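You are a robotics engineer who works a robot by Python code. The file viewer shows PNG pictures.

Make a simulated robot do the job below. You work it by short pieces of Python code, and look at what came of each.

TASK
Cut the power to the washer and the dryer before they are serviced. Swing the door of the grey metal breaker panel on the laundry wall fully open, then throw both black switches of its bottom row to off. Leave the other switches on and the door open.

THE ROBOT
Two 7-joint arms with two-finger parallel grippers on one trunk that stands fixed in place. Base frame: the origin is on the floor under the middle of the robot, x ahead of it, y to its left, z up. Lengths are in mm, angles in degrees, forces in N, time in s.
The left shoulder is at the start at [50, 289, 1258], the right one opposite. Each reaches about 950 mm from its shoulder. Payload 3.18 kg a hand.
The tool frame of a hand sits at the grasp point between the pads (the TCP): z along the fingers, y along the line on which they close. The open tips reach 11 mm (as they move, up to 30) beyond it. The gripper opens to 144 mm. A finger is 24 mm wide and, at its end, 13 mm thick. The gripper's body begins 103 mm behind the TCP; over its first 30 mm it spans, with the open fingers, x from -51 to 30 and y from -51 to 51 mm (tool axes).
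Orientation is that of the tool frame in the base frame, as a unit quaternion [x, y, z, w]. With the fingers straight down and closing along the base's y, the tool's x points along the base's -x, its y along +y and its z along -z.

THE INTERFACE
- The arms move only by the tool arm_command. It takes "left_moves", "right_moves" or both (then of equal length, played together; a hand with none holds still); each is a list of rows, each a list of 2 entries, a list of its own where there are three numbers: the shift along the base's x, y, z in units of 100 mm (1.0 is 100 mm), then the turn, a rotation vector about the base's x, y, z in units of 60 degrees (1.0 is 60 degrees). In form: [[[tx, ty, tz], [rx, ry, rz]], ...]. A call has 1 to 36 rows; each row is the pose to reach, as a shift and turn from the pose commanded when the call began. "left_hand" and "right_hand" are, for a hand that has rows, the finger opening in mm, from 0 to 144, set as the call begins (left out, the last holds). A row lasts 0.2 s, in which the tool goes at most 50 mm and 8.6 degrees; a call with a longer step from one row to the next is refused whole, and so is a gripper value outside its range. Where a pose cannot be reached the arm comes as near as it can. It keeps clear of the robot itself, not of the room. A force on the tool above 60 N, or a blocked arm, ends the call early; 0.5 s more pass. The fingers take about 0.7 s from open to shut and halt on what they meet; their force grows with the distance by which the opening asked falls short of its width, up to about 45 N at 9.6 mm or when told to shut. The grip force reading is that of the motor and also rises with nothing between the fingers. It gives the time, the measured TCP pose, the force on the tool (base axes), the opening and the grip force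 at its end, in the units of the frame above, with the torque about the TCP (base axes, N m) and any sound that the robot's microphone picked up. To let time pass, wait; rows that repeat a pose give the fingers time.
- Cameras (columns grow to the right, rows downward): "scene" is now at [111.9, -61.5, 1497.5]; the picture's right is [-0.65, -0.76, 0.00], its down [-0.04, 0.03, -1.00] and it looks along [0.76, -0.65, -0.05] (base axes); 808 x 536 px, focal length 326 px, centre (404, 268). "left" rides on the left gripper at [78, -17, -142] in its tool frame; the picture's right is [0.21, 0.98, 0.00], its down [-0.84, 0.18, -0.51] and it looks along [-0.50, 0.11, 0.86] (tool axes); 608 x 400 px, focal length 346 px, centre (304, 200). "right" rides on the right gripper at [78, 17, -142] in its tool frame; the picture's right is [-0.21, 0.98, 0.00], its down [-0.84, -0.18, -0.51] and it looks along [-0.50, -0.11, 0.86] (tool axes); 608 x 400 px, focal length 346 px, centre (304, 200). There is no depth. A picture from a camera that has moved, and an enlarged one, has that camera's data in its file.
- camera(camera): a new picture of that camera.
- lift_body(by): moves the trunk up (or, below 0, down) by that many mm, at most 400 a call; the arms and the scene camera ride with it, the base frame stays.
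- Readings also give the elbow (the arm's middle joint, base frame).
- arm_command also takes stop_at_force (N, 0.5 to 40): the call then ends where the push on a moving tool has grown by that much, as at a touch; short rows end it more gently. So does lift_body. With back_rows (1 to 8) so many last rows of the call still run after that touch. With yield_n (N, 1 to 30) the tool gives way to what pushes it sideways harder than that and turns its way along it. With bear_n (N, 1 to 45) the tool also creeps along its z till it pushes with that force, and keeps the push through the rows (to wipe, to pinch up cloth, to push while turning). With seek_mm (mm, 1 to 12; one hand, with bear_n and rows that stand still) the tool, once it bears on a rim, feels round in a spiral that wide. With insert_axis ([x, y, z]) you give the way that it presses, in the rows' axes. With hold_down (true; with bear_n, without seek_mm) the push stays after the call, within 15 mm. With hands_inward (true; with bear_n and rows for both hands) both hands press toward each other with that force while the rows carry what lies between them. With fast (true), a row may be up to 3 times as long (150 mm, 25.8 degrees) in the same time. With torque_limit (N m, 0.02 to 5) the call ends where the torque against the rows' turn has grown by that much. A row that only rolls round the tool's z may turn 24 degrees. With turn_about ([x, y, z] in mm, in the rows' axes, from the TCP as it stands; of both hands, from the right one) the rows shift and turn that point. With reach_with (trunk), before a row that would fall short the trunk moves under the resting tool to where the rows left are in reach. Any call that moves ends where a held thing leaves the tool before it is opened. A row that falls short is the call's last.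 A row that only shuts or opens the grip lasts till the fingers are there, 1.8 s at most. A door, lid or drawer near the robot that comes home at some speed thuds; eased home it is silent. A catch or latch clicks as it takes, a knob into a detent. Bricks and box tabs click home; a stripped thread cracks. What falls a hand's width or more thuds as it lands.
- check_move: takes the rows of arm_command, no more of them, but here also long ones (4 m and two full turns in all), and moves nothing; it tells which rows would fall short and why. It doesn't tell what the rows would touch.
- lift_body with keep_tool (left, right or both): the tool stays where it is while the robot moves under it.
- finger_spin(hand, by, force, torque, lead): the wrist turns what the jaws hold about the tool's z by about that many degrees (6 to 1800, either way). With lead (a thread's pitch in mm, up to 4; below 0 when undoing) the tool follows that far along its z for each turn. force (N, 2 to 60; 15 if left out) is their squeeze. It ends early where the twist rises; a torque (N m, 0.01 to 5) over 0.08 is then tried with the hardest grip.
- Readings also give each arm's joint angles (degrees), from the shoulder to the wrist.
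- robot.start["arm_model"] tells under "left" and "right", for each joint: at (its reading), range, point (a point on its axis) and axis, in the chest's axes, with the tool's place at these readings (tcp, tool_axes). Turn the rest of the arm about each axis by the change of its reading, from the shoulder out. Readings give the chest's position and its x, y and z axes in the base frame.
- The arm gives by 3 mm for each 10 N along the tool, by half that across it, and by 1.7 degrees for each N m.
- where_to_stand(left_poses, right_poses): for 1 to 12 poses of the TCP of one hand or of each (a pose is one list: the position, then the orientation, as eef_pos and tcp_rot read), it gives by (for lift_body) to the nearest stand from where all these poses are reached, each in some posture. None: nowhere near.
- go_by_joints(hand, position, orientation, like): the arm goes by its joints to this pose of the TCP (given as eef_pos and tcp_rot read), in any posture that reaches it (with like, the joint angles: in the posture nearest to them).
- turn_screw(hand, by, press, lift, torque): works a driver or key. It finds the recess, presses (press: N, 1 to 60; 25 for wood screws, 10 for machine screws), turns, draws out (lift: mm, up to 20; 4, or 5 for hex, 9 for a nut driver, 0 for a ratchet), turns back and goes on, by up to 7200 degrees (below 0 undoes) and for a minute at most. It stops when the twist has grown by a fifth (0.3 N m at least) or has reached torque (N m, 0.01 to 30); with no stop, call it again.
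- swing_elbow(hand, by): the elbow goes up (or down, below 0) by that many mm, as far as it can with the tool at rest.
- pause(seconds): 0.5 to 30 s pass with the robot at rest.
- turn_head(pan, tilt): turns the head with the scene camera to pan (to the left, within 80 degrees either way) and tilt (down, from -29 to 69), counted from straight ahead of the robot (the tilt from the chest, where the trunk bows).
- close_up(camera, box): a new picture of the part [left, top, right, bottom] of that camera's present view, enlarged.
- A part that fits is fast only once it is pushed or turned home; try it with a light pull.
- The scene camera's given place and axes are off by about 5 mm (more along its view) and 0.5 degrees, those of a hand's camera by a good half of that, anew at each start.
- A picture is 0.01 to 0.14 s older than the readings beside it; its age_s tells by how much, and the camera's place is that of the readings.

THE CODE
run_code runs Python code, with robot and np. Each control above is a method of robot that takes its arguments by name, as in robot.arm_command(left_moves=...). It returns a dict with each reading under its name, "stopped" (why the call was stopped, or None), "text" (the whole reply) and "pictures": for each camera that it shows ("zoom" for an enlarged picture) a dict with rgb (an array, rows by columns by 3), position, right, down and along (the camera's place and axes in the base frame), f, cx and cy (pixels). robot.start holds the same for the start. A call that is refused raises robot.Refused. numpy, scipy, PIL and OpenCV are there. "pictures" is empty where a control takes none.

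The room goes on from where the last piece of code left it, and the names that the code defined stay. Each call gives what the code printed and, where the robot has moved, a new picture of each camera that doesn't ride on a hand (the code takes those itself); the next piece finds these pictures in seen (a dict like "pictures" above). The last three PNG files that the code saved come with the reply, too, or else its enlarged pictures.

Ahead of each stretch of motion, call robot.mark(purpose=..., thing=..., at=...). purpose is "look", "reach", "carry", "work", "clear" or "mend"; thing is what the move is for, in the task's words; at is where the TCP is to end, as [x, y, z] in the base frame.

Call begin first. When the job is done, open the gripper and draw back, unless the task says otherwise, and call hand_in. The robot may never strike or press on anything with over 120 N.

Request:
begin()

```text
The code runs in /workdir/runs/start0.
time: 0.0
left_eef_pos: [337.2, -60.8, 1467.1]
left_tcp_rot: [0.0, 1.0, -0.001, 0.001]
left_ft_force: [-0.5, 0.0, -0.4]
left_moment: [0.02, 0.01, -0.01]
left_opening: 144.1
left_grasp_force: 0.2
left_joint angles: [150.6, -5.5, -94.8, 57.5, -88.7, 144.6, -165.2]
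left_elbow: [228.4, 224.9, 1567.8]
right_eef_pos: [369.4, -392.3, 1464.7]
right_tcp_rot: [0.002, 1.0, 0.001, 0.001]
right_ft_force: [-0.2, 0.0, 0.1]
right_moment: [0.02, -0.02, 0.04]
right_opening: 143.7
right_grasp_force: 0.0
right_joint angles: [-5.5, 140.2, 40.4, 82.4, -104.8, 156.3, 139.8]
right_elbow: [102.4, -507.0, 1544.4]
trunk travel left (down, up): [-336.0, 33.0]
chest position: [29.8, -0.9, 1258.4]
chest axes: [[1.0, 0.0, 0.0003], [0.0, 1.0, 0.0], [-0.0003, 0.0, 1.0]]
head pan, tilt: [-40.5, 2.8]
at 0 s; pictures: scene
```

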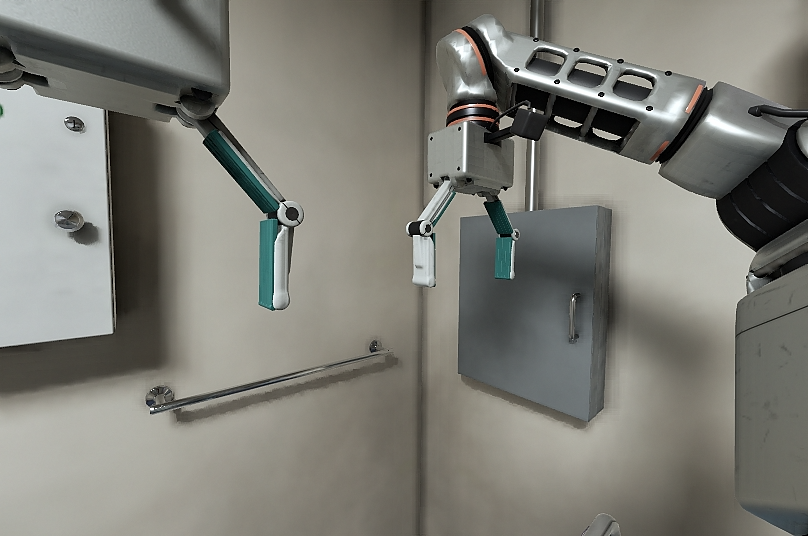

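```python
import json
from PIL import Image
print({k:v for k,v in robot.start.items() if k not in ('pictures',)})
s=robot.start['pictures']['scene']
print({k:v for k,v in s.items() if k!='rgb'})
z=robot.close_up(camera='scene',box=[430,180,670,440])
print({k:v for k,v in z['pictures']['zoom'].items() if k!='rgb'})
Image.fromarray(z['pictures']['zoom']['rgb']).save('z.png')
z0=z['pictures']['zoom']
pl0=robot.camera(camera='left')['pictures']['left']
pr0=robot.camera(camera='right')['pictures']['right']
Image.fromarray(pl0['rgb']).save('l.png');Image.fromarray(pr0['rgb']).save('r.png')
```

```text
{'stopped': None, 'text': 'time: 0.0\nleft_eef_pos: [337.2, -60.8, 1467.1]\nleft_tcp_rot: [0.0, 1.0, -0.001, 0.001]\nleft_ft_force: [-0.5, 0.0, -0.4]\nleft_moment: [0.02, 0.01, -0.01]\nleft_opening: 144.1\nleft_grasp_force: 0.2\nleft_joint angles: [150.6, -5.5, -94.8, 57.5, -88.7, 144.6, -165.2]\nleft_elbow: [228.4, 224.9, 1567.8]\nright_eef_pos: [369.4, -392.3, 1464.7]\nright_tcp_rot: [0.002, 1.0, 0.001, 0.001]\nright_ft_force: [-0.2, 0.0, 0.1]\nright_moment: [0.02, -0.02, 0.04]\nright_opening: 143.7\nright_grasp_force: 0.0\nright_joint angles: [-5.5, 140.2, 40.4, 82.4, -104.8, 156.3, 139.8]\nright_elbow: [102.4, -507.0, 1544.4]\ntrunk travel left (down, up): [-336.0, 33.0]\nchest position: [29.8, -0.9, 1258.4]\nchest axes: [[1.0, 0.0, 0.0003], [0.0, 1.0, 0.0], [-0.0003, 0.0, 1.0]]\nhead pan, tilt: [-40.5, 2.8]', 'time': 0.0, 'left_eef_pos': [337.2, -60.8, 1467.1], 'left_tcp_rot': [0.0, 1.0, -0.001, 0.001], 'left_ft_force': [-0.5, 0.0, -0.4], 'left_moment': [0.02, 0.01, -0.01], 'left_opening': 144.1, 'left_grasp_force': 0.2, 'left_joint angles': [150.6, -5.5, -94.8, 57.5, -88.7, 144.6, -165.2], 'left_elbow': [228.4, 224.9, 1567.8], 'right_eef_pos': [369.4, -392.3, 1464.7], 'right_tcp_rot':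 [0.002, 1.0, 0.001, 0.001], 'right_ft_force': [-0.2, 0.0, 0.1], 'right_moment': [0.02, -0.02, 0.04], 'right_opening': 143.7, 'right_grasp_force': 0.0, 'right_joint angles': [-5.5, 140.2, 40.4, 82.4, -104.8, 156.3, 139.8], 'right_elbow': [102.4, -507.0, 1544.4], 'trunk travel left (down, up)': [-336.0, 33.0], 'chest position': [29.8, -0.9, 1258.4], 'chest axes': [[1.0, 0.0, 0.0003], [0.0, 1.0, 0.0], [-0.0003, 0.0, 1.0]], 'head pan, tilt': [-40.5, 2.8], 'arm_model': {'left': {'at': [150.6, -5.46, -94.75, 57.47, -88.67, 144.56, -165.23], 'range': [[-66.0, 170.0], [-23.0, 147.0], [-147.0, 147.0], [2.0, 144.0], [-164.0, 164.0], [-164.0, 164.0], [-172.0, 172.0]], 'point': [[20.0, 215.6, 0.0], [20.0, 288.6, 0.0], [73.4, 278.2, 94.7], [198.7, 222.9, 311.8], [241.7, 141.7, 375.7], [306.7, -61.1, 458.6], [306.8, -61.2, 403.6]], 'axis': [[0.0, -1.0, 0.0], [-0.8712, 0.0, 0.4909], [-0.4887, 0.0951, -0.8673], [0.8721, 0.0824, -0.4823], [-0.2844, 0.8876, -0.3624], [0.22, 0.838, 0.4994], [-0.0018, 0.0013, 1.0]], 'slides': [False, False, False, False, False, False, False], 'tcp': [307.1, -61.5, 207.6], 'tool_axes': [[-1.0, 0.0002, -0.0018], [0.0002, 1.0, -0.0013], [0.0018, -0.0013, -1.0]]}, 'right': {'at': [-5.51, 140.2, 40.38, 82.36, -104.83, 156.31, 139.83], 'range': [[-66.0, 170.0], [-23.0, 147.0], [-147.0, 147.0], [2.0, 144.0], [-164.0, 164.0], [-164.0, 164.0], [-172.0, 172.0]], 'point': [[20.0, -215.6, 0.0], [20.0, -288.6, 0.0], [28.1, -358.5, 83.5], [71.8, -506.1, 289.0], [156.9, -484.1, 358.4], [339.9, -390.8, 458.5], [340.0, -390.8, 403.5]], 'axis': [[0.0, -1.0, 0.0], [-0.9954, 0.0, 0.0961], [0.0738, -0.6402, 0.7647], [-0.598, 0.5852, 0.5476], [0.8008, 0.4082, 0.4383], [0.5606, 0.661, -0.4988], [0.0021, 0.0002, -1.0]], 'slides': [False, False, False, False, False, False, False],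 'tcp': [340.4, -390.7, 207.5], 'tool_axes': [[-1.0, 0.0015, -0.0021], [0.0015, 1.0, 0.0002], [0.0021, 0.0002, -1.0]]}}}
{'position': array([ 111.9,  -61.5, 1497.5]), 'right': array([-0.6492, -0.7607,  0.    ]), 'down': array([-0.0376,  0.0321, -0.9988]), 'along': array([ 0.7597, -0.6484, -0.0494]), 'f': 325.5, 'cx': 404.0, 'cy': 268.0, 'age_s': 0.027}
{'position': array([ 111.9,  -61.5, 1497.5]), 'right': array([-0.6492, -0.7607,  0.    ]), 'down': array([-0.0376,  0.0321, -0.9988]), 'along': array([ 0.7597, -0.6484, -0.0494]), 'f': 671.1, 'cx': 103.0, 'cy': 181.4, 'age_s': 0.027}
at 0 s; pictures: z.png, l.png, r.png
```

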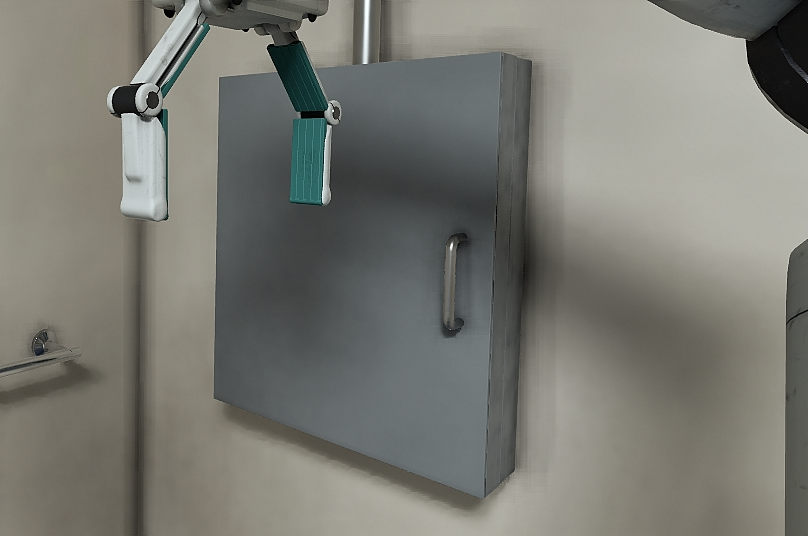

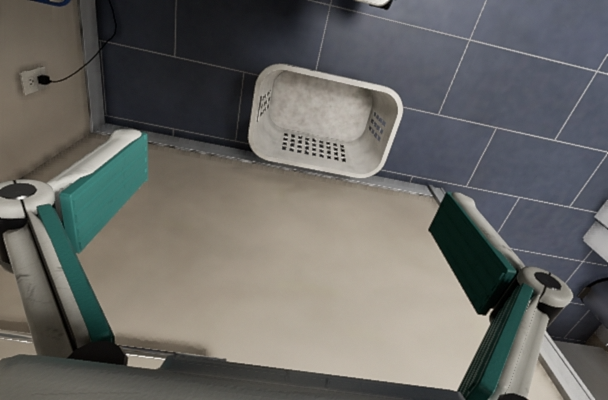

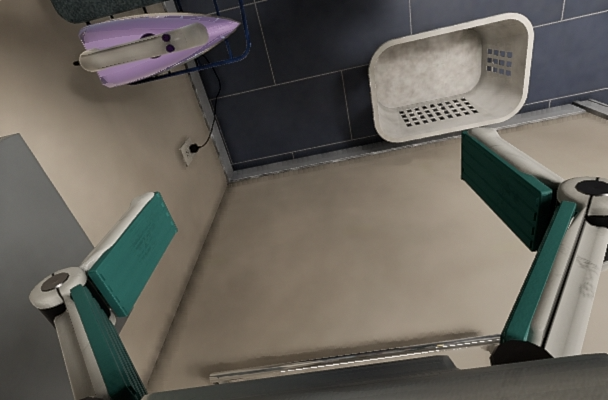

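```python
from scipy.spatial.transform import Rotation as R
np.set_printoptions(precision=3,suppress=True)
def ray(p,u,v):
    d=p['along']+p['right']*(u-p['cx'])/p['f']+p['down']*(v-p['cy'])/p['f']
    return np.array(p['position'],float),d/np.linalg.norm(d)
def hit(p,u,v,ax,val):
    o,d=ray(p,u,v);return o+d*(val-o[ax])/d[ax]
def tri(*rs):
    A=np.zeros((3,3));b=np.zeros(3)
    for o,d in rs:
        M=np.eye(3)-np.outer(d,d);A+=M;b+=M@o
    x=np.linalg.solve(A,b)
    return x,[float(np.linalg.norm(np.cross(x-o,d))) for o,d in rs]
def proj(p,X):
    d=np.array(X,float)-p['position'];z=d@p['along']
    return np.array([p['cx']+p['f']*(d@p['right'])/z,p['cy']+p['f']*(d@p['down'])/z])
print({k:v for k,v in pr0.items() if k!='rgb'})
print('floor corner',hit(pr0,233,170,2,0),hit(pl0,105,124,2,0))
print(hit(pr0,197,70,2,0),hit(pr0,370,142,2,0),hit(pr0,570,102,2,0))
print('panel corner',tri(ray(pr0,19,133),ray(z0,484,498)))
print('panel corner',tri(ray(pr0,19,133),ray(z0,214,398)))
zr=robot.close_up(camera='right',box=[0,100,300,400])['pictures']['zoom']
Image.fromarray(zr['rgb']).save('z.png')
zh=robot.close_up(camera='scene',box=[530,275,640,360])['pictures']['zoom']
Image.fromarray(zh['rgb']).save('z2.png')
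```

```text
{'position': array([ 291.7, -375.3, 1606.2]), 'right': array([0.209, 0.978, 0.002]), 'down': array([ 0.841, -0.181,  0.51 ]), 'along': array([ 0.499, -0.106, -0.86 ]), 'f': 345.9, 'cx': 304.0, 'cy': 200.0, 'age_s': 0.044}
floor corner [ 972.75  -891.558    0.   ] [ 973.548 -901.287    0.   ]
[ 472.894 -894.582    0.   ] [ 968.708 -186.332    0.   ] [967.669 741.232   0.   ]
panel corner (array([ 372.759, -806.592, 1133.473]), [0.33601738201818254, 0.3360173820183203])
panel corner (array([ 369.172, -484.49 , 1370.304]), [90.80354712189042, 90.80354712189005])
at 0 s; pictures: z.png, z2.png
```

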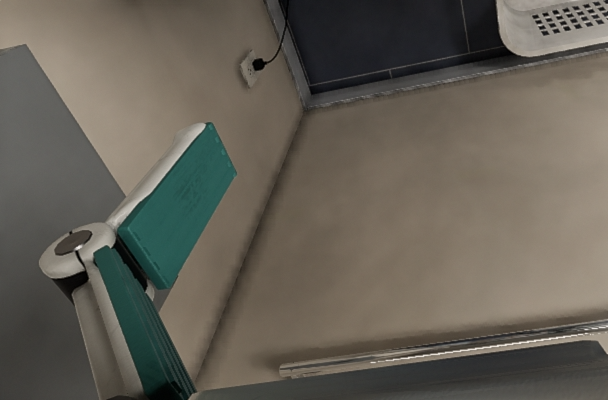

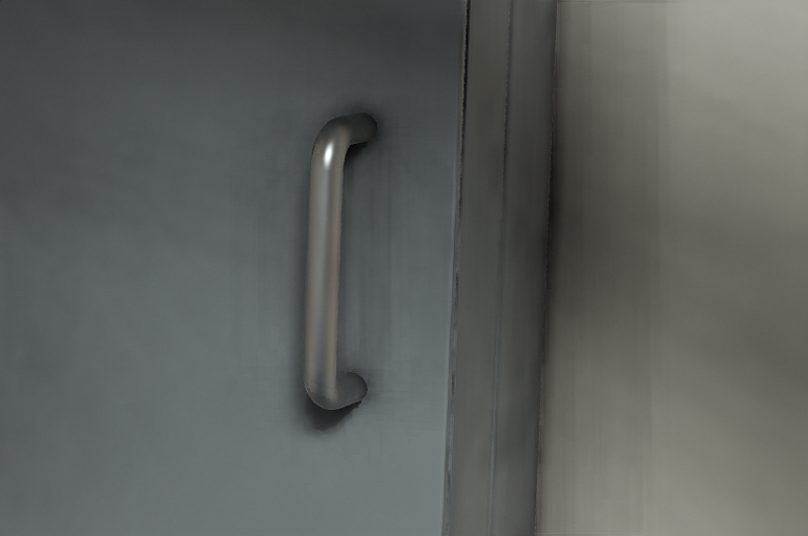

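```python
for n,(u,v) in dict(tl=(219.5,77),tr=(501,52),br=(484,498),bl=(214,398)).items(): print(n,hit(z0,u,v,1,-806.6))
print('side',hit(z0,531,61,0,372),hit(z0,514,472,0,372),hit(z0,517,57,0,372),hit(z0,504,53,0,372))
print('feet',hit(zh,362,128,1,-806.6),hit(zh,351,388,1,-806.6))
for y in (-785,-780,-775,-770):print(y,hit(zh,329,150,1,y),hit(zh,320,385,1,y),hit(zh,309,260,1,y),hit(zh,340,260,1,y))
print('rail',hit(s,160,398,0,975),hit(s,375,347,0,975),hit(s,152,410,0,910),hit(s,390,351,0,910))
print('white cab',hit(s,113,333,0,880),hit(s,107,110,0,880))
print('iron',tri(ray(s,604,515),ray(pr0,240,25)),tri(ray(s,604,515),ray(pr0,80,60)))
```

```text
tl [ 731.215 -806.6   1598.035]
tr [ 369.271 -806.6   1593.987]
br [ 373.106 -806.6   1133.32 ]
bl [ 736.365 -806.6   1134.864]
side [ 372.    -902.368 1593.293] [ 372.    -889.094 1135.061] [ 372.    -859.618 1593.92 ] [ 372.   -822.68 1594.75]
feet [ 401.179 -806.6   1403.303] [ 402.518 -806.6   1312.367]
-785 [ 403.163 -785.    1397.486] [ 404.118 -785.    1316.766] [ 408.765 -785.    1359.057] [ 398.694 -785.    1360.582]
-780 [ 401.15  -780.    1398.177] [ 402.099 -780.    1318.015] [ 406.714 -780.    1360.014] [ 396.712 -780.    1361.528]
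-775 [ 399.138 -775.    1398.868] [ 400.079 -775.    1319.264] [ 404.662 -775.    1360.971] [ 394.73  -775.    1362.474]
-770 [ 397.125 -770.    1399.559] [ 398.06  -770.    1320.513] [ 402.611 -770.    1361.927] [ 392.748 -770.    1363.421]
rail [ 975.    -107.305 1183.261] [ 975.    -673.086 1185.948] [ 910.     -90.625 1186.737] [ 910.    -684.663 1185.571]
white cab [ 880.     -39.549 1354.061] [ 880.     -44.621 1741.569]
iron (array([ 270.396, -458.257, 1194.985]), [36.08973732381322, 36.0897373238131]) (array([ 313.115, -752.638,  991.866]), [9.296002806586523, 9.296002806586799])
at 0 s; pictures: none, as the robot has not moved
```

```python
from scipy.optimize import least_squares
am=robot.start['arm_model']['right']
chest=np.array(robot.start['chest position'])
def fk(q,m=am,ch=None):
    ch=chest if ch is None else ch
    Rm=np.eye(3);t=np.zeros(3);pts=[]
    for i in range(7):
        p=np.array(m['point'][i]);a=np.array(m['axis'][i]);a=a/np.linalg.norm(a)
        pts.append(Rm@p+t+ch)
        Ri=R.from_rotvec(a*np.radians(q[i]-m['at'][i])).as_matrix()
        t=Rm@(p-Ri@p)+t;Rm=Rm@Ri
    return Rm@np.array(m['tcp'])+t+ch,Rm@np.array(m['tool_axes']).T,np.array(pts)
def ori(h,pitch=0,up=True,roll=0):
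    h=np.radians(h);p=np.radians(pitch)
    z=np.array([np.cos(h)*np.cos(p),np.sin(h)*np.cos(p),-np.sin(p)])
    y=np.array([np.sin(h),-np.cos(h),0])*(1 if up else -1)
    x=np.cross(y,z)
    return R.from_matrix(np.c_[x,y,z])*R.from_rotvec([0,0,np.radians(roll)])
lo,hi=np.array(am['range']).T
def ik(P,Ro,q0,w=0.02):
    q0=np.clip(q0,lo+1,hi-1)
    def f(q):
        p,r,_=fk(q)
        return np.r_[p-P,300*(R.from_matrix(r)*Ro.inv()).as_rotvec(),w*(q-q0)]
    r=least_squares(f,q0,bounds=(lo,hi));return r.x,np.linalg.norm(r.fun[:6])
q0=np.array(robot.start['right_joint angles'])
P0=np.array(robot.start['right_eef_pos']);R0=R.from_quat(robot.start['right_tcp_rot'])
print(fk(q0))
for up in (True,False):
  for h,pt in ((-70,0),(-70,20),(-85,0)):
    Rt=ori(h,pt,up);Pt=np.array([402,-780,1358])-90*Rt.as_matrix()[:,2]
    rv=(Rt*R0.inv()).as_rotvec()
    q=q0.copy();em=0
    for t in np.linspace(0,1,21)[1:]:
        q,e=ik(P0+(Pt-P0)*t,R.from_rotvec(rv*t)*R0,q);em=max(em,e)
    print(up,h,pt,np.degrees(np.linalg.norm(rv)).round(),q.round(),round(em,1),fk(q)[2][[3,5]].round())
    print(robot.check_move(right_moves=[[list((Pt-P0)/100),list(np.degrees(rv)/60)]])['text'])
```

```text
(array([ 370.042, -391.37 , 1465.867]), array([[-1.   ,  0.   ,  0.002],
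       [ 0.   ,  1.   ,  0.   ],
       [-0.002,  0.   , -1.   ]]), array([[  49.8  , -216.5  , 1258.4  ],
       [  49.8  , -289.5  , 1258.4  ],
       [  57.885, -359.4  , 1341.901],
       [ 101.543, -506.994, 1547.415],
       [ 186.629, -484.911, 1616.805],
       [ 369.57 , -391.453, 1716.867],
       [ 369.664, -391.457, 1661.867]]))
True -70 0 132.0 [  15.  147.  -21.  136. -164.   98.   93.] 27.6 [[   3. -497. 1555.]
 [ 294. -457. 1388.]]
right hand would fall short: row 1 (row 1: joint 2, 6 at its end (1 is at the shoulder); short by 267.0 mm and 111.0 degrees; another posture of the arm reaches the last pose; with reach_with the robot looks for a place from which the rows are in reach)
True -70 20 124.0 [  29.  128.  -11.  126. -156.  110.   57.] 0.0 [[ -30. -579. 1466.]
 [ 292. -479. 1475.]]
every row is in reach
True -85 0 123.0 [  -4.  147.  -10.  126. -164.  119.   89.] 20.0 [[ 100. -492. 1558.]
 [ 375. -442. 1369.]]
right hand would fall short: row 1 (row 1: joint 2, 6 at its end (1 is at the shoulder); short by 278.0 mm and 109.0 degrees; another posture of the arm reaches the last pose; with reach_with the robot looks for a place from which the rows are in reach)
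False -70 0 109.0 [ 152.  129.  -90.  138. -164.   93.  172.] 173.9 [[ -47. -591. 1076.]
 [ 110. -571. 1374.]]
right hand would fall short: row 1 (row 1: joint 5, 7 at its end (1 is at the shoulder); short by 144.0 mm and 49.0 degrees; another posture of the arm reaches the last pose; with reach_with the robot looks for a place from which the rows are in reach)
False -70 20 96.0 [  64.  106.  -13.  114. -164.  134.  172.] 143.4 [[ -21. -642. 1326.]
 [ 203. -559. 1565.]]
right hand would fall short: row 1 (row 1: joint 5, 7 at its end (1 is at the shoulder); short by 114.0 mm and 35.0 degrees; another posture of the arm reaches the last pose; with reach_with the robot looks for a place from which the rows are in reach)
False -85 0 117.0 [ 135.  121.  -76.  134. -164.  103.  172.] 251.0 [[ -69. -617. 1149.]
 [ 117. -567. 1426.]]
right hand would fall short: row 1 (row 1: joint 5, 7 at its end (1 is at the shoulder); short by 158.0 mm and 58.0 degrees; another posture of the arm reaches the last pose; with reach_with the robot looks for a place from which the rows are in reach)
at 0 s; pictures: scene
```

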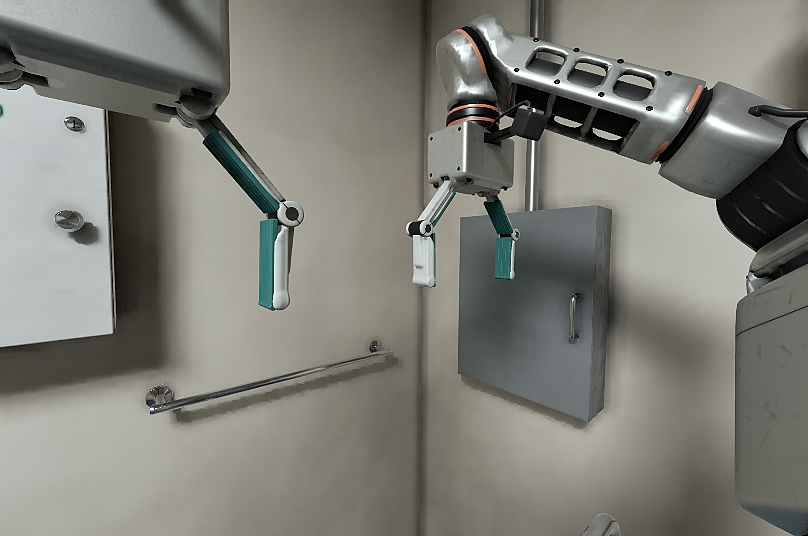

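```python
H=np.array([734,-815,0.]);B0=np.array([402,-780,1358.])
def rot(P,a,H_=None):
    H_=H if H_ is None else H_
    return H_+R.from_euler('z',-a,degrees=True).apply(np.array(P,float)-H_)
def row(P,Ro,Pc,Rc): return [[float(x) for x in (np.array(P)-Pc)/100],[float(x) for x in np.degrees((Ro*Rc.inv()).as_rotvec())/60]]
for h0,pt in ((-75,10),(-75,15),(-75,20),(-80,15)):
    Rg=ori(h0,pt);zg=Rg.as_matrix()[:,2]
    seq=[(B0-100*zg,Rg),(B0-15*zg,Rg)]
    for a in (15,30,45,60):
        Ra=ori(h0-a*0.7,pt);seq.append((rot(B0,a)-15*Ra.as_matrix()[:,2],Ra))
    seq.append((seq[-1][0]+[-10,60,0],ori(-105,pt)))
    seq.append((np.array([490,-460,1358]),ori(-55,pt)))
    for a in (55,80,110):
        Ra=ori(-20,pt);seq.append((rot([415,-835,1358],a)-25*Ra.as_matrix()[:,2],Ra))
    seq.append((np.array([520,-720,1260]),ori(-70,pt)))
    seq.append((np.array([550,-820,1230]),ori(-80,pt)))
    print(h0,pt,robot.check_move(right_moves=[row(P,Ro,P0,R0) for P,Ro in seq])['text'])
    q=q0.copy();Pp,Rp=P0,R0
    for P,Ro in seq:
        rv=(Ro*Rp.inv()).as_rotvec();em=0
        for t in np.linspace(0,1,9)[1:]:
            q,e=ik(Pp+(P-Pp)*t,R.from_rotvec(rv*t)*Rp,q);em=max(em,e)
        Pp,Rp=P,Ro
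        if (h0,pt)==(-75,15):print(P.round(),q.round(),round(em,1),fk(q)[2][3].round(),fk(q)[2][5].round())
```

```text
-75 10 right hand would fall short: row 1, 4, 5, 6, 7, 8 (row 1: joint 2, 6 at its end (1 is at the shoulder); short by 257.0 mm and 105.0 degrees; another posture of the arm reaches the last pose; with reach_with the robot looks for a place from which the rows are in reach)
-75 15 right hand would fall short: row 1, 5, 6, 7, 8 (row 1: joint 2, 6 at its end (1 is at the shoulder); short by 251.0 mm and 101.0 degrees; another posture of the arm reaches the last pose; with reach_with the robot looks for a place from which the rows are in reach)
[ 377. -687. 1384.] [  20.  130.   -7.  128. -163.  119.   62.] 4.1 [   0. -569. 1488.] [ 314. -452. 1449.]
[ 398. -766. 1362.] [  20.  127.  -17.  119. -164.  104.   67.] 0.0 [   5. -585. 1469.] [ 336. -532. 1427.]
[ 421. -681. 1362.] [  -3.  139.    1.  117. -157.  121.   74.] 0.0 [  94. -527. 1532.] [ 402. -439. 1427.]
[ 465. -604. 1362.] [ -22.  147.   18.  105. -160.  144.   65.] 0.0 [ 193. -480. 1535.] [ 491. -363. 1427.]
[ 528. -542. 1362.] [ -32.  147.   29.   93. -164.  153.   59.] 67.8 [ 240. -475. 1509.] [ 544. -346. 1439.]
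[ 605. -497. 1362.] [ -41.  147.   37.   82. -164.  154.   60.] 145.4 [ 274. -472. 1482.] [ 586. -348. 1443.]
[ 595. -437. 1362.] [ -38.  147.   43.   93. -164.  153.   61.] 144.4 [ 262. -470. 1495.] [ 543. -288. 1451.]
[ 490 -460 1358] [ -18.  137.   39.  132. -164.  133.   67.] 115.6 [ 159. -522. 1519.] [ 351. -261. 1423.]
[ 512. -557. 1364.] [   3.   83.   37.  132. -160.   96.   22.] 0.2 [  76. -653. 1233.] [ 284. -474. 1429.]
[ 636. -496. 1364.] [ -22.  115.   38.  118. -156.   73.   60.] 0.0 [ 136. -611. 1409.] [ 408. -413. 1429.]
[ 802. -500. 1364.] [ -45.  134.   47.   83. -146.   53.   66.] 0.0 [ 257. -534. 1434.] [ 574. -417. 1429.]
[ 520 -720 1260] [ -16.  131.   -1.  112. -164.   98.   89.] 0.0 [ 146. -564. 1479.] [ 437. -492. 1325.]
[ 550 -820 1230] [ -33.  129.    5.   89. -160.   92.   89.] 0.0 [ 201. -571. 1436.] [ 508. -581. 1295.]
-75 20 right hand would fall short: row 1, 5, 6, 7, 8 (row 1: joint 2, 6 at its end (1 is at the shoulder); short by 236.0 mm and 93.0 degrees; another posture of the arm reaches the last pose; with reach_with the robot looks for a place from which the rows are in reach)
-80 15 right hand would fall short: row 1, 4, 5, 6, 7, 8 (row 1: joint 2, 6 at its end (1 is at the shoulder); short by 253.0 mm and 99.0 degrees; another posture of the arm reaches the last pose; with reach_with the robot looks for a place from which the rows are in reach)
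at 0 s; pictures: scene
```

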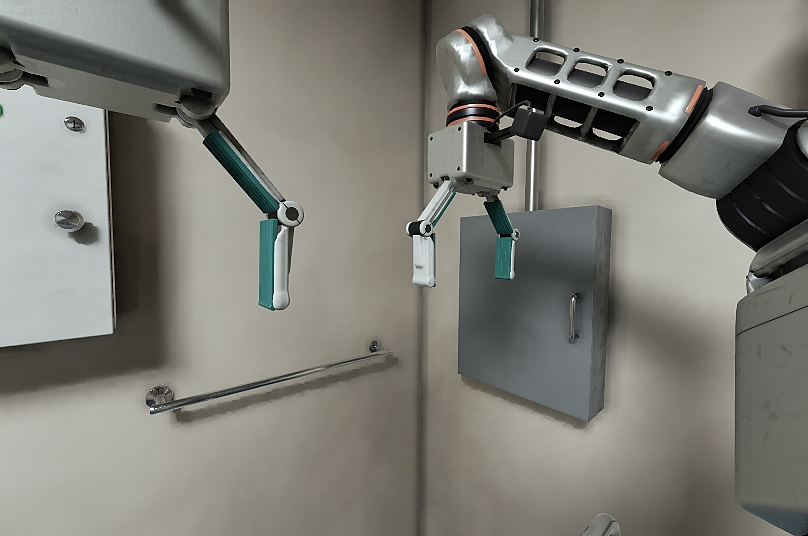

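```python
rng=np.random.default_rng(0)
mid=(lo+hi)/2;half=(hi-lo)/2
def ikc(P,Ro,q0,wc=2.0,w=0.01):
    q0=np.clip(q0,lo+1,hi-1)
    def f(q):
        p,r,_=fk(q)
        return np.r_[p-P,300*(R.from_matrix(r)*Ro.inv()).as_rotvec(),w*(q-q0),wc*((q-mid)/half)**5]
    r=least_squares(f,q0,bounds=(lo,hi),max_nfev=60);return r.x,np.linalg.norm(r.fun[:6])
import time;t0=time.time()
for up in (True,False):
  for a,h in ((0,-75),(50,-100)):
    Ra=ori(h,10,up);P=rot(B0,a)-15*Ra.as_matrix()[:,2]
    sols=[]
    for k in range(14):
        q,e=ikc(P,Ra,rng.uniform(lo,hi),w=0)
        if e<2 and not any(np.abs(q-x).max()<25 for x in sols):sols.append(q)
    print(up,a,h)
    for q in sols:print('  ',q.round(),np.minimum(q-lo,hi-q).min().round(),fk(q)[2][3].round())
print(time.time()-t0)
```

```text
True 0 -75
   [116.  94. -89. 121. 144. 138.  15.] 20.0 [  56. -655. 1262.]
   [ 144.  -14.  116.  121. -163.   22. -166.] 1.0 [ 271. -226. 1542.]
   [  43.   39.   23.  121.   15. -126. -125.] 23.0 [ 258. -528. 1075.]
   [  13.  138.  -22.  121. -161.   94.   85.] 3.0 [  18. -540. 1522.]
   [ 70.   0.  45. 121. 106.  80. -50.] 23.0 [ 399. -312. 1152.]
   [  25.  118.  -17.  121.   75. -116.  -46.] 23.0 [   9. -616. 1417.]
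True 50 -100
   [ 65.  -3.   2.  84.  38. 127. -13.] 20.0 [ 392. -270. 1133.]
   [  65.   -3.    2.   84.  -51. -127. -103.] 20.0 [ 392. -271. 1133.]
False 0 -75
   [ -17.   85.   47.  121.   67. -140.  118.] 23.0 [  67. -654. 1242.]
   [ 58.  13.  35. 121. -15. -98.  16.] 23.0 [ 361. -391. 1096.]
   [  28.  114.  -17.  121.   75. -120.  132.] 23.0 [  12. -627. 1393.]
   [  64.   96.  -40.  121.   71. -135.  124.] 23.0 [  44. -654. 1288.]
   [ 64.   6.  40. 121. 105.  89. 133.] 23.0 [ 383. -350. 1121.]
False 50 -100
   [ 65.   5.  -8.  84.  36. 143. 155.] 17.0 [ 393. -318. 1135.]
   [  65.   -3.    2.   84.  -52. -127.   77.] 20.0 [ 392. -270. 1133.]
   [  70.  -22.   27.   84.   31.   98. -172.] 0.0 [ 381. -167. 1167.]
2.9180080890655518
at 0 s; pictures: none, as the robot has not moved
```

```python
for up,like in ((True,[70,0,45,121,106,80,-50]),(True,[43,39,23,121,15,-126,-125]),(False,[58,13,35,121,-15,-98,16]),(False,[64,6,40,121,105,89,133])):
    Rg=ori(-78,10,up);Pt=B0-110*Rg.as_matrix()[:,2]
    q1,e=ikc(Pt,Rg,np.array(like,float))
    print(up,Pt.round(),q1.round(),round(e,1))
    for t in np.linspace(0,1,9):
        p,r,pts=fk(q0+(q1-q0)*t)
        d=(Pt-P0)/np.linalg.norm(Pt-P0)
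        print('   ',p.round(),r[:,2].round(2),'el',pts[3].round(),'wr',pts[5].round(),'off',np.linalg.norm(np.cross(p-P0,d)).round())
```

```text
True [ 379. -674. 1377.] [ 61.   3.  26. 130.  86. 104. -50.] 0.0
    [ 370. -391. 1466.] [ 0.  0. -1.] el [ 102. -507. 1547.] wr [ 370. -391. 1717.] off 1.0
    [ 301. -384. 1464.] [-0.06  0.48 -0.88] el [  64. -584. 1474.] wr [ 316. -504. 1684.] off 68.0
    [ 223. -383. 1484.] [-0.23  0.8  -0.55] el [  52. -634. 1379.] wr [ 280. -584. 1623.] off 147.0
    [ 138. -417. 1506.] [-0.51  0.84 -0.18] el [  71. -654. 1277.] wr [ 267. -628. 1550.] off 236.0
    [  69. -496. 1503.] [-0.82  0.56  0.09] el [ 118. -641. 1184.] wr [ 276. -636. 1482.] off 311.0
    [  49. -601. 1463.] [-0.99  0.04  0.12] el [ 187. -596. 1114.] wr [ 298. -612. 1432.] off 333.0
    [ 106. -693. 1400.] [-0.86 -0.51 -0.02] el [ 264. -523. 1077.] wr [ 321. -564. 1407.] off 275.0
    [ 233. -725. 1358.] [-0.4  -0.9  -0.19] el [ 333. -430. 1075.] wr [ 334. -501. 1405.] off 148.0
    [ 379. -674. 1377.] [ 0.2  -0.96 -0.17] el [ 380. -323. 1105.] wr [ 328. -432. 1421.] off 0.0
True [ 379. -674. 1377.] [  53.   24.   15.  130.   -2. -133. -135.] 0.0
    [ 370. -391. 1466.] [ 0.  0. -1.] el [ 102. -507. 1547.] wr [ 370. -391. 1717.] off 1.0
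    [ 431. -461. 1456.] [ 0.41  0.11 -0.91] el [  68. -574. 1487.] wr [ 328. -489. 1683.] off 60.0
    [ 492. -471. 1494.] [ 0.77  0.36 -0.54] el [  52. -623. 1408.] wr [ 300. -560. 1628.] off 131.0
    [ 505. -475. 1584.] [0.86 0.5  0.08] el [  59. -649. 1321.] wr [ 288. -601. 1564.] off 193.0
    [ 457. -526. 1672.] [0.65 0.33 0.68] el [  90. -652. 1236.] wr [ 293. -610. 1502.] off 253.0
    [ 389. -625. 1689.] [ 0.32 -0.13  0.94] el [ 140. -630. 1163.] wr [ 308. -592. 1453.] off 283.0
    [ 353. -715. 1612.] [ 0.11 -0.65  0.75] el [ 203. -586. 1111.] wr [ 325. -551. 1424.] off 237.0
    [ 362. -734. 1486.] [ 0.11 -0.95  0.29] el [ 271. -522. 1084.] wr [ 334. -495. 1414.] off 123.0
    [ 379. -674. 1377.] [ 0.2  -0.96 -0.17] el [ 331. -443. 1083.] wr [ 328. -432. 1421.] off 0.0
False [ 379. -674. 1377.] [  59.    7.   24.  130.  -25. -109.   19.] 0.0
    [ 370. -391. 1466.] [ 0.  0. -1.] el [ 102. -507. 1547.] wr [ 370. -391. 1717.] off 1.0
    [ 422. -471. 1457.] [ 0.41  0.12 -0.9 ] el [  65. -582. 1476.] wr [ 318. -502. 1684.] off 52.0
    [ 477. -493. 1489.] [ 0.77  0.35 -0.54] el [  52. -633. 1384.] wr [ 284. -580. 1623.] off 117.0
    [ 489. -500. 1569.] [0.87 0.49 0.07] el [  68. -654. 1284.] wr [ 271. -624. 1552.] off 177.0
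    [ 441. -540. 1654.] [0.64 0.36 0.67] el [ 113. -643. 1192.] wr [ 279. -632. 1485.] off 235.0
    [ 364. -623. 1678.] [ 0.25 -0.06  0.97] el [ 179. -602. 1121.] wr [ 300. -609. 1436.] off 272.0
    [ 317. -709. 1613.] [-0.02 -0.59  0.81] el [ 254. -535. 1080.] wr [ 322. -561. 1409.] off 243.0
    [ 331. -736. 1492.] [-0.02 -0.94  0.34] el [ 323. -446. 1074.] wr [ 334. -500. 1407.] off 137.0
    [ 379. -674. 1377.] [ 0.2  -0.96 -0.17] el [ 374. -344. 1098.] wr [ 328. -432. 1421.] off 0.0
False [ 379. -674. 1377.] [ 60.   5.  25. 130.  86. 106. 130.] 0.0
    [ 370. -391. 1466.] [ 0.  0. -1.] el [ 102. -507. 1547.] wr [ 370. -391. 1717.] off 1.0
    [ 301. -383. 1464.] [-0.07  0.48 -0.88] el [  64. -583. 1475.] wr [ 317. -503. 1684.] off 69.0
    [ 222. -382. 1483.] [-0.24  0.8  -0.56] el [  52. -633. 1382.] wr [ 282. -582. 1623.] off 147.0
    [ 138. -417. 1506.] [-0.52  0.83 -0.18] el [  69. -654. 1281.] wr [ 269. -626. 1551.] off 236.0
    [  70. -495. 1504.] [-0.83  0.55  0.08] el [ 116. -642. 1188.] wr [ 278. -634. 1484.] off 310.0
    [  50. -600. 1465.] [-0.99  0.04  0.12] el [ 183. -599. 1117.] wr [ 299. -610. 1434.] off 332.0
    [ 107. -692. 1403.] [-0.86 -0.51 -0.02] el [ 258. -529. 1078.] wr [ 322. -563. 1408.] off 275.0
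    [ 233. -725. 1360.] [-0.4  -0.9  -0.18] el [ 328. -439. 1074.] wr [ 334. -500. 1406.] off 148.0
    [ 379. -674. 1377.] [ 0.2  -0.96 -0.17] el [ 377. -335. 1101.] wr [ 328. -432. 1421.] off 0.0
at 0 s; pictures: none, as the robot has not moved
```

```python
for pt in (25,30,35,40):
    q=np.array([29,128,-11,126,-156,110,57.])
    out=[]
    for a,h,back in ((0,-75,100),(0,-75,15),(15,-78,15),(30,-82,15),(40,-85,15),(50,-88,15),(55,-90,15),(55,-90,80),(55,-100,15)):
        Ra=ori(h,pt);P=rot(B0,a)-back*Ra.as_matrix()[:,2]
        q,e=ikc(P,Ra,q,wc=1.0)
        out.append((a,h,back,q.round().tolist(),round(e,1)))
    print(pt);[print('  ',o) for o in out]
```

```text
25
   (0, -75, 100, [20.0, 134.0, -5.0, 119.0, -145.0, 111.0, 58.0], np.float64(0.0))
   (0, -75, 15, [19.0, 131.0, -15.0, 112.0, -146.0, 96.0, 64.0], np.float64(0.0))
   (15, -78, 15, [7.0, 136.0, -0.0, 117.0, -145.0, 110.0, 68.0], np.float64(0.0))
   (30, -82, 15, [-10.0, 141.0, 17.0, 112.0, -146.0, 125.0, 68.0], np.float64(0.0))
   (40, -85, 15, [-21.0, 145.0, 27.0, 104.0, -149.0, 134.0, 65.0], np.float64(0.0))
   (50, -88, 15, [-34.0, 147.0, 40.0, 92.0, -164.0, 150.0, 53.0], np.float64(4.2))
   (55, -90, 15, [-37.0, 147.0, 43.0, 89.0, -164.0, 149.0, 53.0], np.float64(26.4))
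   (55, -90, 80, [-34.0, 147.0, 47.0, 93.0, -164.0, 152.0, 52.0], np.float64(63.2))
   (55, -100, 15, [-38.0, 147.0, 41.0, 85.0, -164.0, 152.0, 54.0], np.float64(56.0))
30
   (0, -75, 100, [20.0, 133.0, -2.0, 114.0, -141.0, 112.0, 52.0], np.float64(0.0))
   (0, -75, 15, [19.0, 130.0, -12.0, 109.0, -141.0, 98.0, 58.0], np.float64(0.0))
   (15, -78, 15, [8.0, 134.0, 1.0, 113.0, -141.0, 111.0, 64.0], np.float64(0.0))
   (30, -82, 15, [-9.0, 139.0, 18.0, 109.0, -142.0, 124.0, 65.0], np.float64(0.0))
   (40, -85, 15, [-21.0, 144.0, 28.0, 101.0, -146.0, 133.0, 63.0], np.float64(0.0))
   (50, -88, 15, [-34.0, 147.0, 40.0, 89.0, -158.0, 147.0, 53.0], np.float64(0.0))
   (55, -90, 15, [-38.0, 147.0, 46.0, 85.0, -164.0, 151.0, 49.0], np.float64(15.9))
   (55, -90, 80, [-35.0, 147.0, 50.0, 89.0, -164.0, 154.0, 48.0], np.float64(52.9))
   (55, -100, 15, [-39.0, 147.0, 44.0, 82.0, -164.0, 155.0, 51.0], np.float64(44.9))
35
   (0, -75, 100, [19.0, 132.0, 0.0, 108.0, -137.0, 113.0, 47.0], np.float64(0.0))
   (0, -75, 15, [18.0, 128.0, -9.0, 104.0, -137.0, 101.0, 52.0], np.float64(0.0))
   (15, -78, 15, [8.0, 133.0, 3.0, 109.0, -137.0, 111.0, 59.0], np.float64(0.0))
   (30, -82, 15, [-8.0, 138.0, 19.0, 106.0, -139.0, 124.0, 62.0], np.float64(0.0))
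   (40, -85, 15, [-20.0, 142.0, 30.0, 98.0, -142.0, 132.0, 61.0], np.float64(0.0))
   (50, -88, 15, [-32.0, 147.0, 39.0, 87.0, -150.0, 142.0, 55.0], np.float64(0.0))
   (55, -90, 15, [-40.0, 147.0, 49.0, 81.0, -164.0, 153.0, 45.0], np.float64(6.9))
   (55, -90, 80, [-36.0, 147.0, 52.0, 85.0, -164.0, 156.0, 44.0], np.float64(43.8))
   (55, -100, 15, [-40.0, 147.0, 47.0, 78.0, -164.0, 157.0, 48.0], np.float64(34.9))
40
   (0, -75, 100, [17.0, 132.0, 3.0, 102.0, -134.0, 115.0, 41.0], np.float64(0.0))
   (0, -75, 15, [17.0, 127.0, -6.0, 100.0, -134.0, 103.0, 46.0], np.float64(0.0))
   (15, -78, 15, [7.0, 132.0, 5.0, 105.0, -133.0, 113.0, 55.0], np.float64(0.0))
   (30, -82, 15, [-8.0, 137.0, 20.0, 102.0, -135.0, 124.0, 59.0], np.float64(0.0))
   (40, -85, 15, [-20.0, 141.0, 31.0, 95.0, -138.0, 132.0, 59.0], np.float64(0.0))
   (50, -88, 15, [-31.0, 147.0, 39.0, 84.0, -143.0, 139.0, 55.0], np.float64(0.0))
   (55, -90, 15, [-41.0, 147.0, 51.0, 76.0, -163.0, 155.0, 42.0], np.float64(0.1))
   (55, -90, 80, [-37.0, 147.0, 54.0, 80.0, -164.0, 159.0, 40.0], np.float64(36.0))
   (55, -100, 15, [-41.0, 147.0, 49.0, 74.0, -164.0, 159.0, 44.0], np.float64(25.9))
at 0 s; pictures: none, as the robot has not moved
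```

```python
from scipy.interpolate import CubicSpline
from scipy.spatial.transform import RotationSpline
cur={'P':P0.copy(),'R':R0}
def plan(wps,vmax=40,wmax=7.5,ramp=2.0,start=None):
    st=(cur['P'],cur['R']) if start is None else start
    Ps=np.array([st[0]]+[w[0] for w in wps],float);Rs=R.concatenate([st[1]]+[w[1] for w in wps])
    d=[max(np.linalg.norm(Ps[i+1]-Ps[i])/vmax,np.degrees((Rs[i+1]*Rs[i].inv()).magnitude())/wmax,1e-3) for i in range(len(wps))]
    u=np.r_[0,np.cumsum(d)]
    cs=CubicSpline(u,Ps,bc_type='natural');rs=RotationSpline(u,Rs)
    uu=np.linspace(0,u[-1],400);PP=cs(uu);RR=rs(uu)
    c=np.r_[0,np.cumsum(np.maximum(np.linalg.norm(np.diff(PP,axis=0),axis=1)/vmax,np.degrees((RR[1:]*RR[:-1].inv()).magnitude())/wmax))]
    n=1
    while True:
        k=np.arange(n)+0.5;v=np.minimum(1,np.minimum(k+.3,n-k+.3)/ramp)
        if v.sum()>=c[-1]:break
        n+=1
    ss=np.cumsum(v)/v.sum()*c[-1];ui=np.interp(ss,c,uu)
    return [(cs(x),rs(x)) for x in ui]
def rows(path): return [row(P,Ro,cur['P'],cur['R']) for P,Ro in path]
def chk(path): return robot.check_move(right_moves=rows(path))['text']
def go(path,**kw):
    global last
    last=robot.arm_command(right_moves=rows(path),**kw)
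    Pm=np.array(last['right_eef_pos']);Rm=R.from_quat(last['right_tcp_rot'])
    if last['stopped'] or 'yield_n' in kw or np.linalg.norm(Pm-path[-1][0])>8: cur['P'],cur['R']=Pm,Rm
    else: cur['P'],cur['R']=np.array(path[-1][0]),path[-1][1]
    print('\n'.join(l for l in last['text'].split('\n') if not l.startswith(('left_','chest axes','head','trunk'))),'\nstopped:',last['stopped'])
    return last
def cam(c,fn=None):
    p=robot.camera(camera=c)['pictures'][c]
    if fn:Image.fromarray(p['rgb']).save(fn)
    return p
def zoom(c,box,fn=None):
    p=robot.close_up(camera=c,box=[int(b) for b in box])['pictures']['zoom']
    if fn:Image.fromarray(p['rgb']).save(fn)
    return p
Rg=ori(-83,30);zg=Rg.as_matrix()[:,2]
Ppre=B0-95*zg
path=plan([(Ppre,Rg)])
t=chk(path);print(len(path),t)
if 'every row' in t:
    robot.mark(purpose='reach',thing='handle of the breaker panel door',at=[float(x) for x in Ppre])
    go(path,right_hand=44)
    pr1=cam('right','r.png')
```

```text
17 right hand would fall short: row 5, 6 (row 5: joint 2, 6 at its end (1 is at the shoulder); short by 9.0 mm and 4.0 degrees; another posture of the arm reaches the last pose; with reach_with the robot looks for a place from which the rows are in reach)
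at 0 s; pictures: scene
```

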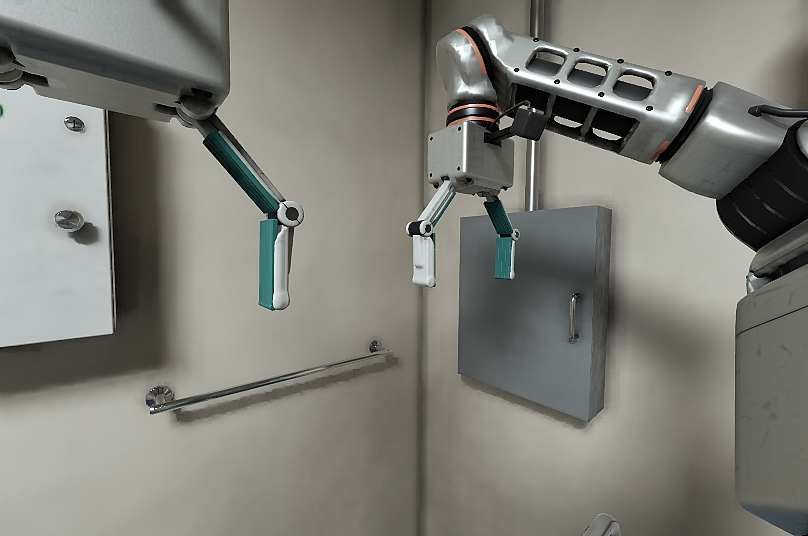

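```python
rv=(Rg*R0.inv()).as_rotvec()
for dz,tilt in ((-15,4),(-25,8),(-35,12)):
    Pm=P0+(Ppre-P0)*0.4+[0,0,dz];Rm=R.from_euler('y',-tilt,degrees=True)*R.from_rotvec(rv*0.4)*R0
    path=plan([(Pm,Rm),(Ppre,Rg)])
    t=chk(path);print(len(path),t)
    if 'every row' in t:
        robot.mark(purpose='reach',thing='handle of the breaker panel door',at=[float(x) for x in Ppre])
        go(path,right_hand=44)
        pr1=cam('right','r.png')
        break
```

```text
17 every row is in reach
time: 4.0
right_eef_pos: [391.2, -696.5, 1403.4]
right_tcp_rot: [0.651, -0.572, 0.373, 0.331]
right_ft_force: [-0.2, -0.9, 0.1]
right_moment: [0.02, -0.03, 0.01]
right_opening: 43.9
right_grasp_force: 0.1
right_joint angles: [10.4, 136.2, 1.1, 108.7, -140.9, 116.0, 56.5]
right_elbow: [31.4, -539.5, 1517.5]
right joints allow a turn about the tool's z of: [130.0, -230.0]
chest position: [30.1, -0.7, 1258.2] 
stopped: None
at 4 s; pictures: scene, r.png
```

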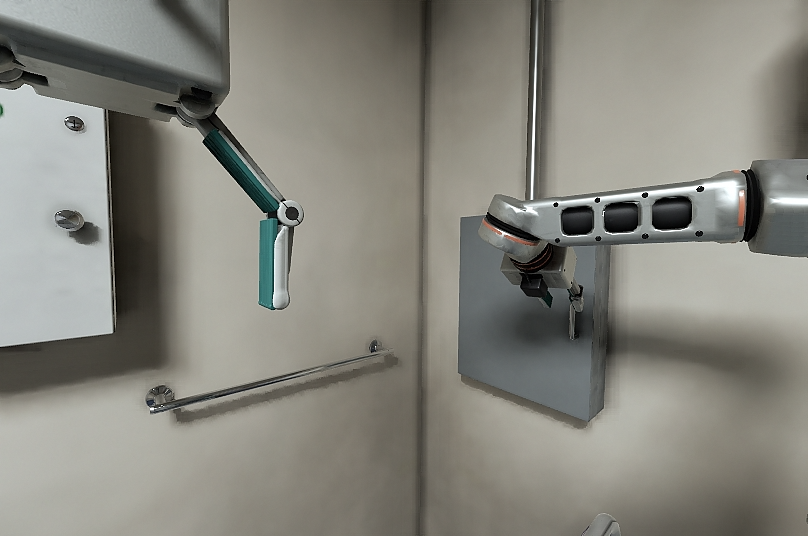

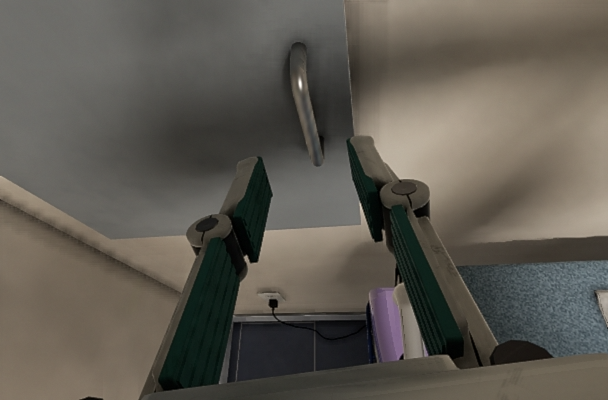

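```python
z1=zoom('right',[200,30,420,210],'z.png')
print(tri(ray(pr1,360,225),ray(z0,484,498),ray(pr0,19,133)))
print(tri(ray(pr1,112,239),ray(z0,214,398)))
print(tri(ray(pr1,298.5,49),ray(zh,362,128)))
for X in ([402,-780,1358],[401.2,-806.6,1403],[402.5,-806.6,1312],[402,-780,1395],[402,-780,1320]):print(X,proj(z1,X))
```

```text
(array([ 369.846, -799.458, 1138.437]), [2.1203018537930713, 1.545768201183113, 2.58364323943606])
(array([ 724.174, -798.751, 1137.237]), [5.034140273351067, 5.034140273350984])
(array([ 396.378, -796.228, 1404.882]), [0.7581778391053708, 0.7581778391053751])
[402, -780, 1358] [285.701 206.629]
[401.2, -806.6, 1403] [261.652  27.465]
[402.5, -806.6, 1312] [307.246 233.38 ]
[402, -780, 1395] [261.507 116.78 ]
[402, -780, 1320] [304.728 277.292]
at 4 s; pictures: z.png
```

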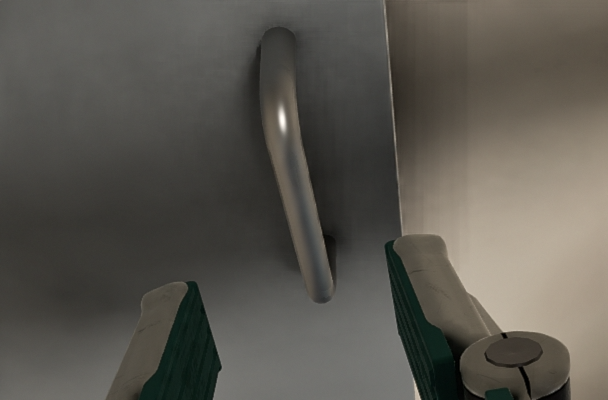

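```python
def totool(p,res):
    P=np.array(res['right_eef_pos']);Ri=R.from_quat(res['right_tcp_rot']).inv()
    o=dict(p);o['position']=Ri.apply(p['position']-P)
    for k in ('right','down','along'):o[k]=Ri.apply(p[k])
    return o
zt=totool(z1,last)
for u,v,x,y in ((193,282,12,-22),(220,368,-12,-22),(387,243,12,22),(398,330,-12,22)):print(hit(zt,u,v,0,x),hit(zt,u,v,1,y))
# bar axis as intersection of two planes
def plane(p,a,b):
    o,d1=ray(p,*a);_,d2=ray(p,*b);n=np.cross(d1,d2);return n/np.linalg.norm(n),o
n1,o1=plane(z1,(284,135),(319,285));n2,o2=plane(zh,(328,170),(320.5,380))
for zz in (1330,1360,1390):
    print(np.linalg.solve(np.array([n1,n2,[0,0,1]]),[n1@o1,n2@o2,zz]))
print('top foot',tri(ray(z1,278,41),ray(zh,362,128)))
print('bot foot',tri(ray(z1,323,243),ray(zh,351,388)))
print('bot bend',tri(ray(z1,320,290),ray(zh,322,390)))
print('top bend',tri(ray(z1,280,100),ray(zh,331,140)))
print('hand only corner',tri(ray(pr1,360,225),ray(zr,27,44)))
for y in (-796,-800,-804):print(hit(z1,384,0,1,y),hit(z1,401,230,1,y),hit(pr1,360,225,1,y),hit(pr1,112,239,1,y),hit(pr1,0,176,1,y))
```

```text
[ 12.    -20.55   25.248] [  9.413 -22.     31.838]
[-12.    -20.342  25.63 ] [-16.065 -22.     33.226]
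[12.    25.345 25.163] [ 35.889  22.    -35.648]
[-12.     24.838  27.849] [ 17.314  22.    -27.651]
[ 393.665 -759.529 1330.   ]
[ 393.513 -759.852 1360.   ]
[ 393.361 -760.176 1390.   ]
top foot (array([ 396.567, -796.813, 1404.822]), [0.7954713802206217, 0.7954713802203763])
bot foot (array([ 397.4  , -797.83 , 1315.031]), [1.6161046729589554, 1.61610467295909])
bot bend (array([ 397.854, -774.523, 1318.153]), [1.2684825108706135, 1.268482510870508])
top bend (array([ 396.791, -775.318, 1402.821]), [1.845569233168764, 1.8455692331688456])
hand only corner (array([ 369.317, -794.751, 1145.658]), [1.6389099959020133, 1.638909995901971])
[ 366.504 -796.    1413.453] [ 366.782 -796.    1321.394] [ 367.803 -796.    1144.368] [ 711.062 -796.    1145.361] [ 714.446 -796.    1310.425]
[ 366.533 -800.    1410.61 ] [ 366.817 -800.    1316.509] [ 367.861 -800.    1135.558] [ 718.731 -800.    1136.573] [ 722.19  -800.    1305.297]
[ 366.562 -804.    1407.766] [ 366.853 -804.    1311.624] [ 367.918 -804.    1126.748] [ 726.4   -804.    1127.785] [ 729.933 -804.    1300.169]
at 4 s; pictures: none, as the robot has not moved
```

```python
B0=np.array([399,-776,1358.])
Pg=B0-20*zg
robot.mark(purpose='reach',thing='handle of the breaker panel door',at=[float(x) for x in Pg])
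res1=last
go(plan([(Pg,Rg)],vmax=22))
pr2=cam('right','r.png')
z2=zoom('right',[200,80,420,260],'z.png')
```

```text
time: 5.4
right_eef_pos: [399.2, -757.4, 1368.2]
right_tcp_rot: [0.65, -0.574, 0.372, 0.332]
right_ft_force: [0.8, -0.3, 0.6]
right_moment: [0.05, -0.01, 0.01]
right_opening: 43.9
right_grasp_force: 0.1
right_joint angles: [11.0, 130.0, -4.9, 105.7, -145.4, 109.8, 57.7]
right_elbow: [36.7, -569.8, 1491.8]
right joints allow a turn about the tool's z of: [130.0, -240.0]
chest position: [30.0, -0.9, 1258.2] 
stopped: None
at 5 s; pictures: scene, r.png, z.png
```

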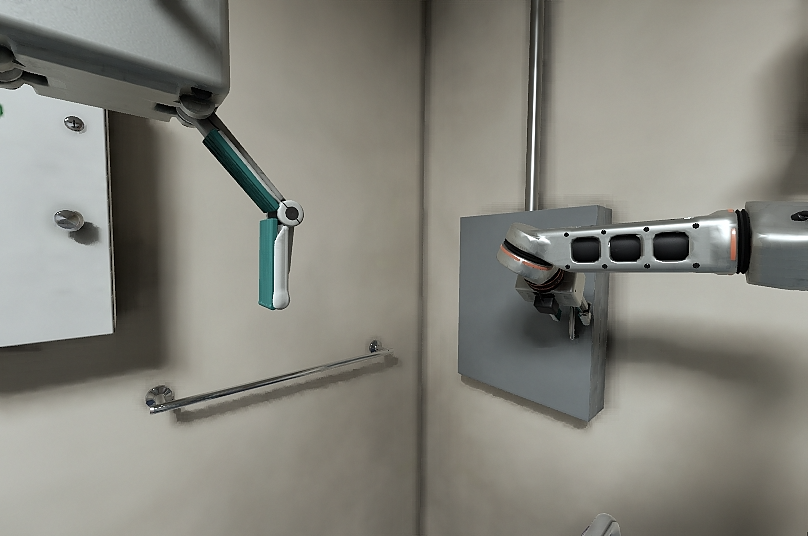

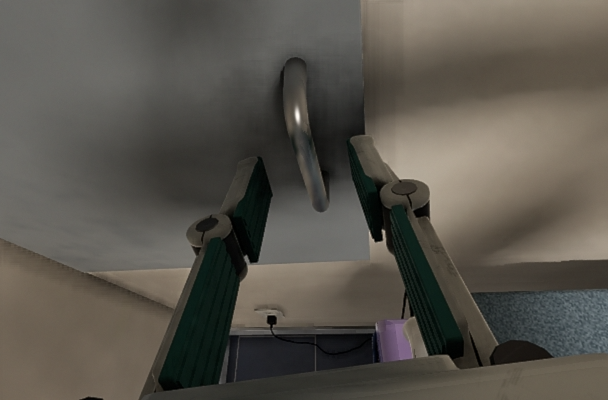

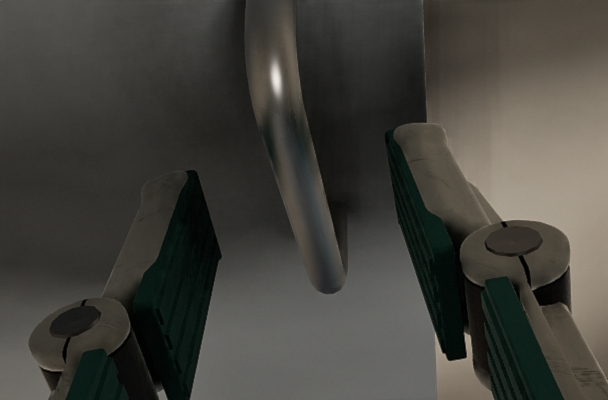

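```python
res2=last
print('bottom of bend',tri(ray(z1,322,303),ray(z2,330,293)))
print('bend centre',tri(ray(z1,320,290),ray(z2,327,276)))
print('top of foot',tri(ray(z1,278,26),ray(pr2,295,57)))
print('corner',tri(ray(pr1,360,225),ray(pr2,370,260.5)),tri(ray(pr1,112,239),ray(pr2,87,272)))
for X in ([396.5,-776,1358],[396.5,-776,1320],[396.5,-776,1390]):print(X,proj(z2,X))
zs=zoom('scene',[520,270,630,350],'z.png')
```

```text
bottom of bend (array([ 397.776, -775.2  , 1309.92 ]), [0.5962552821988335, 0.596255282198811])
bend centre (array([ 398.361, -780.075, 1311.331]), [0.6531292748954257, 0.6531292748954153])
top of foot (array([ 398.487, -814.592, 1397.262]), [0.7033762676607607, 0.7033762676609606])
corner (array([ 367.988, -801.8  , 1131.549]), [0.10231849651368377, 0.10231849651371447]) (array([ 722.541, -802.003, 1133.013]), [0.5707254307987307, 0.5707254307987333])
[396.5, -776, 1358] [310.611 198.189]
[396.5, -776, 1320] [331.822 273.766]
[396.5, -776, 1390] [285.739 109.571]
at 5 s; pictures: z.png
```

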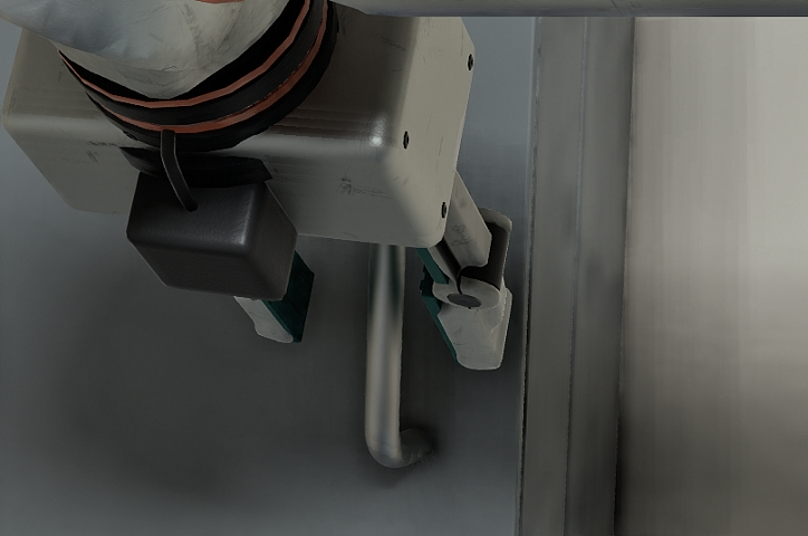

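```python
za=zoom('scene',[550,370,640,430],'z.png')
zb=zoom('scene',[430,330,520,390],'z2.png')
```

```text
at 5 s; pictures: z.png, z2.png
```

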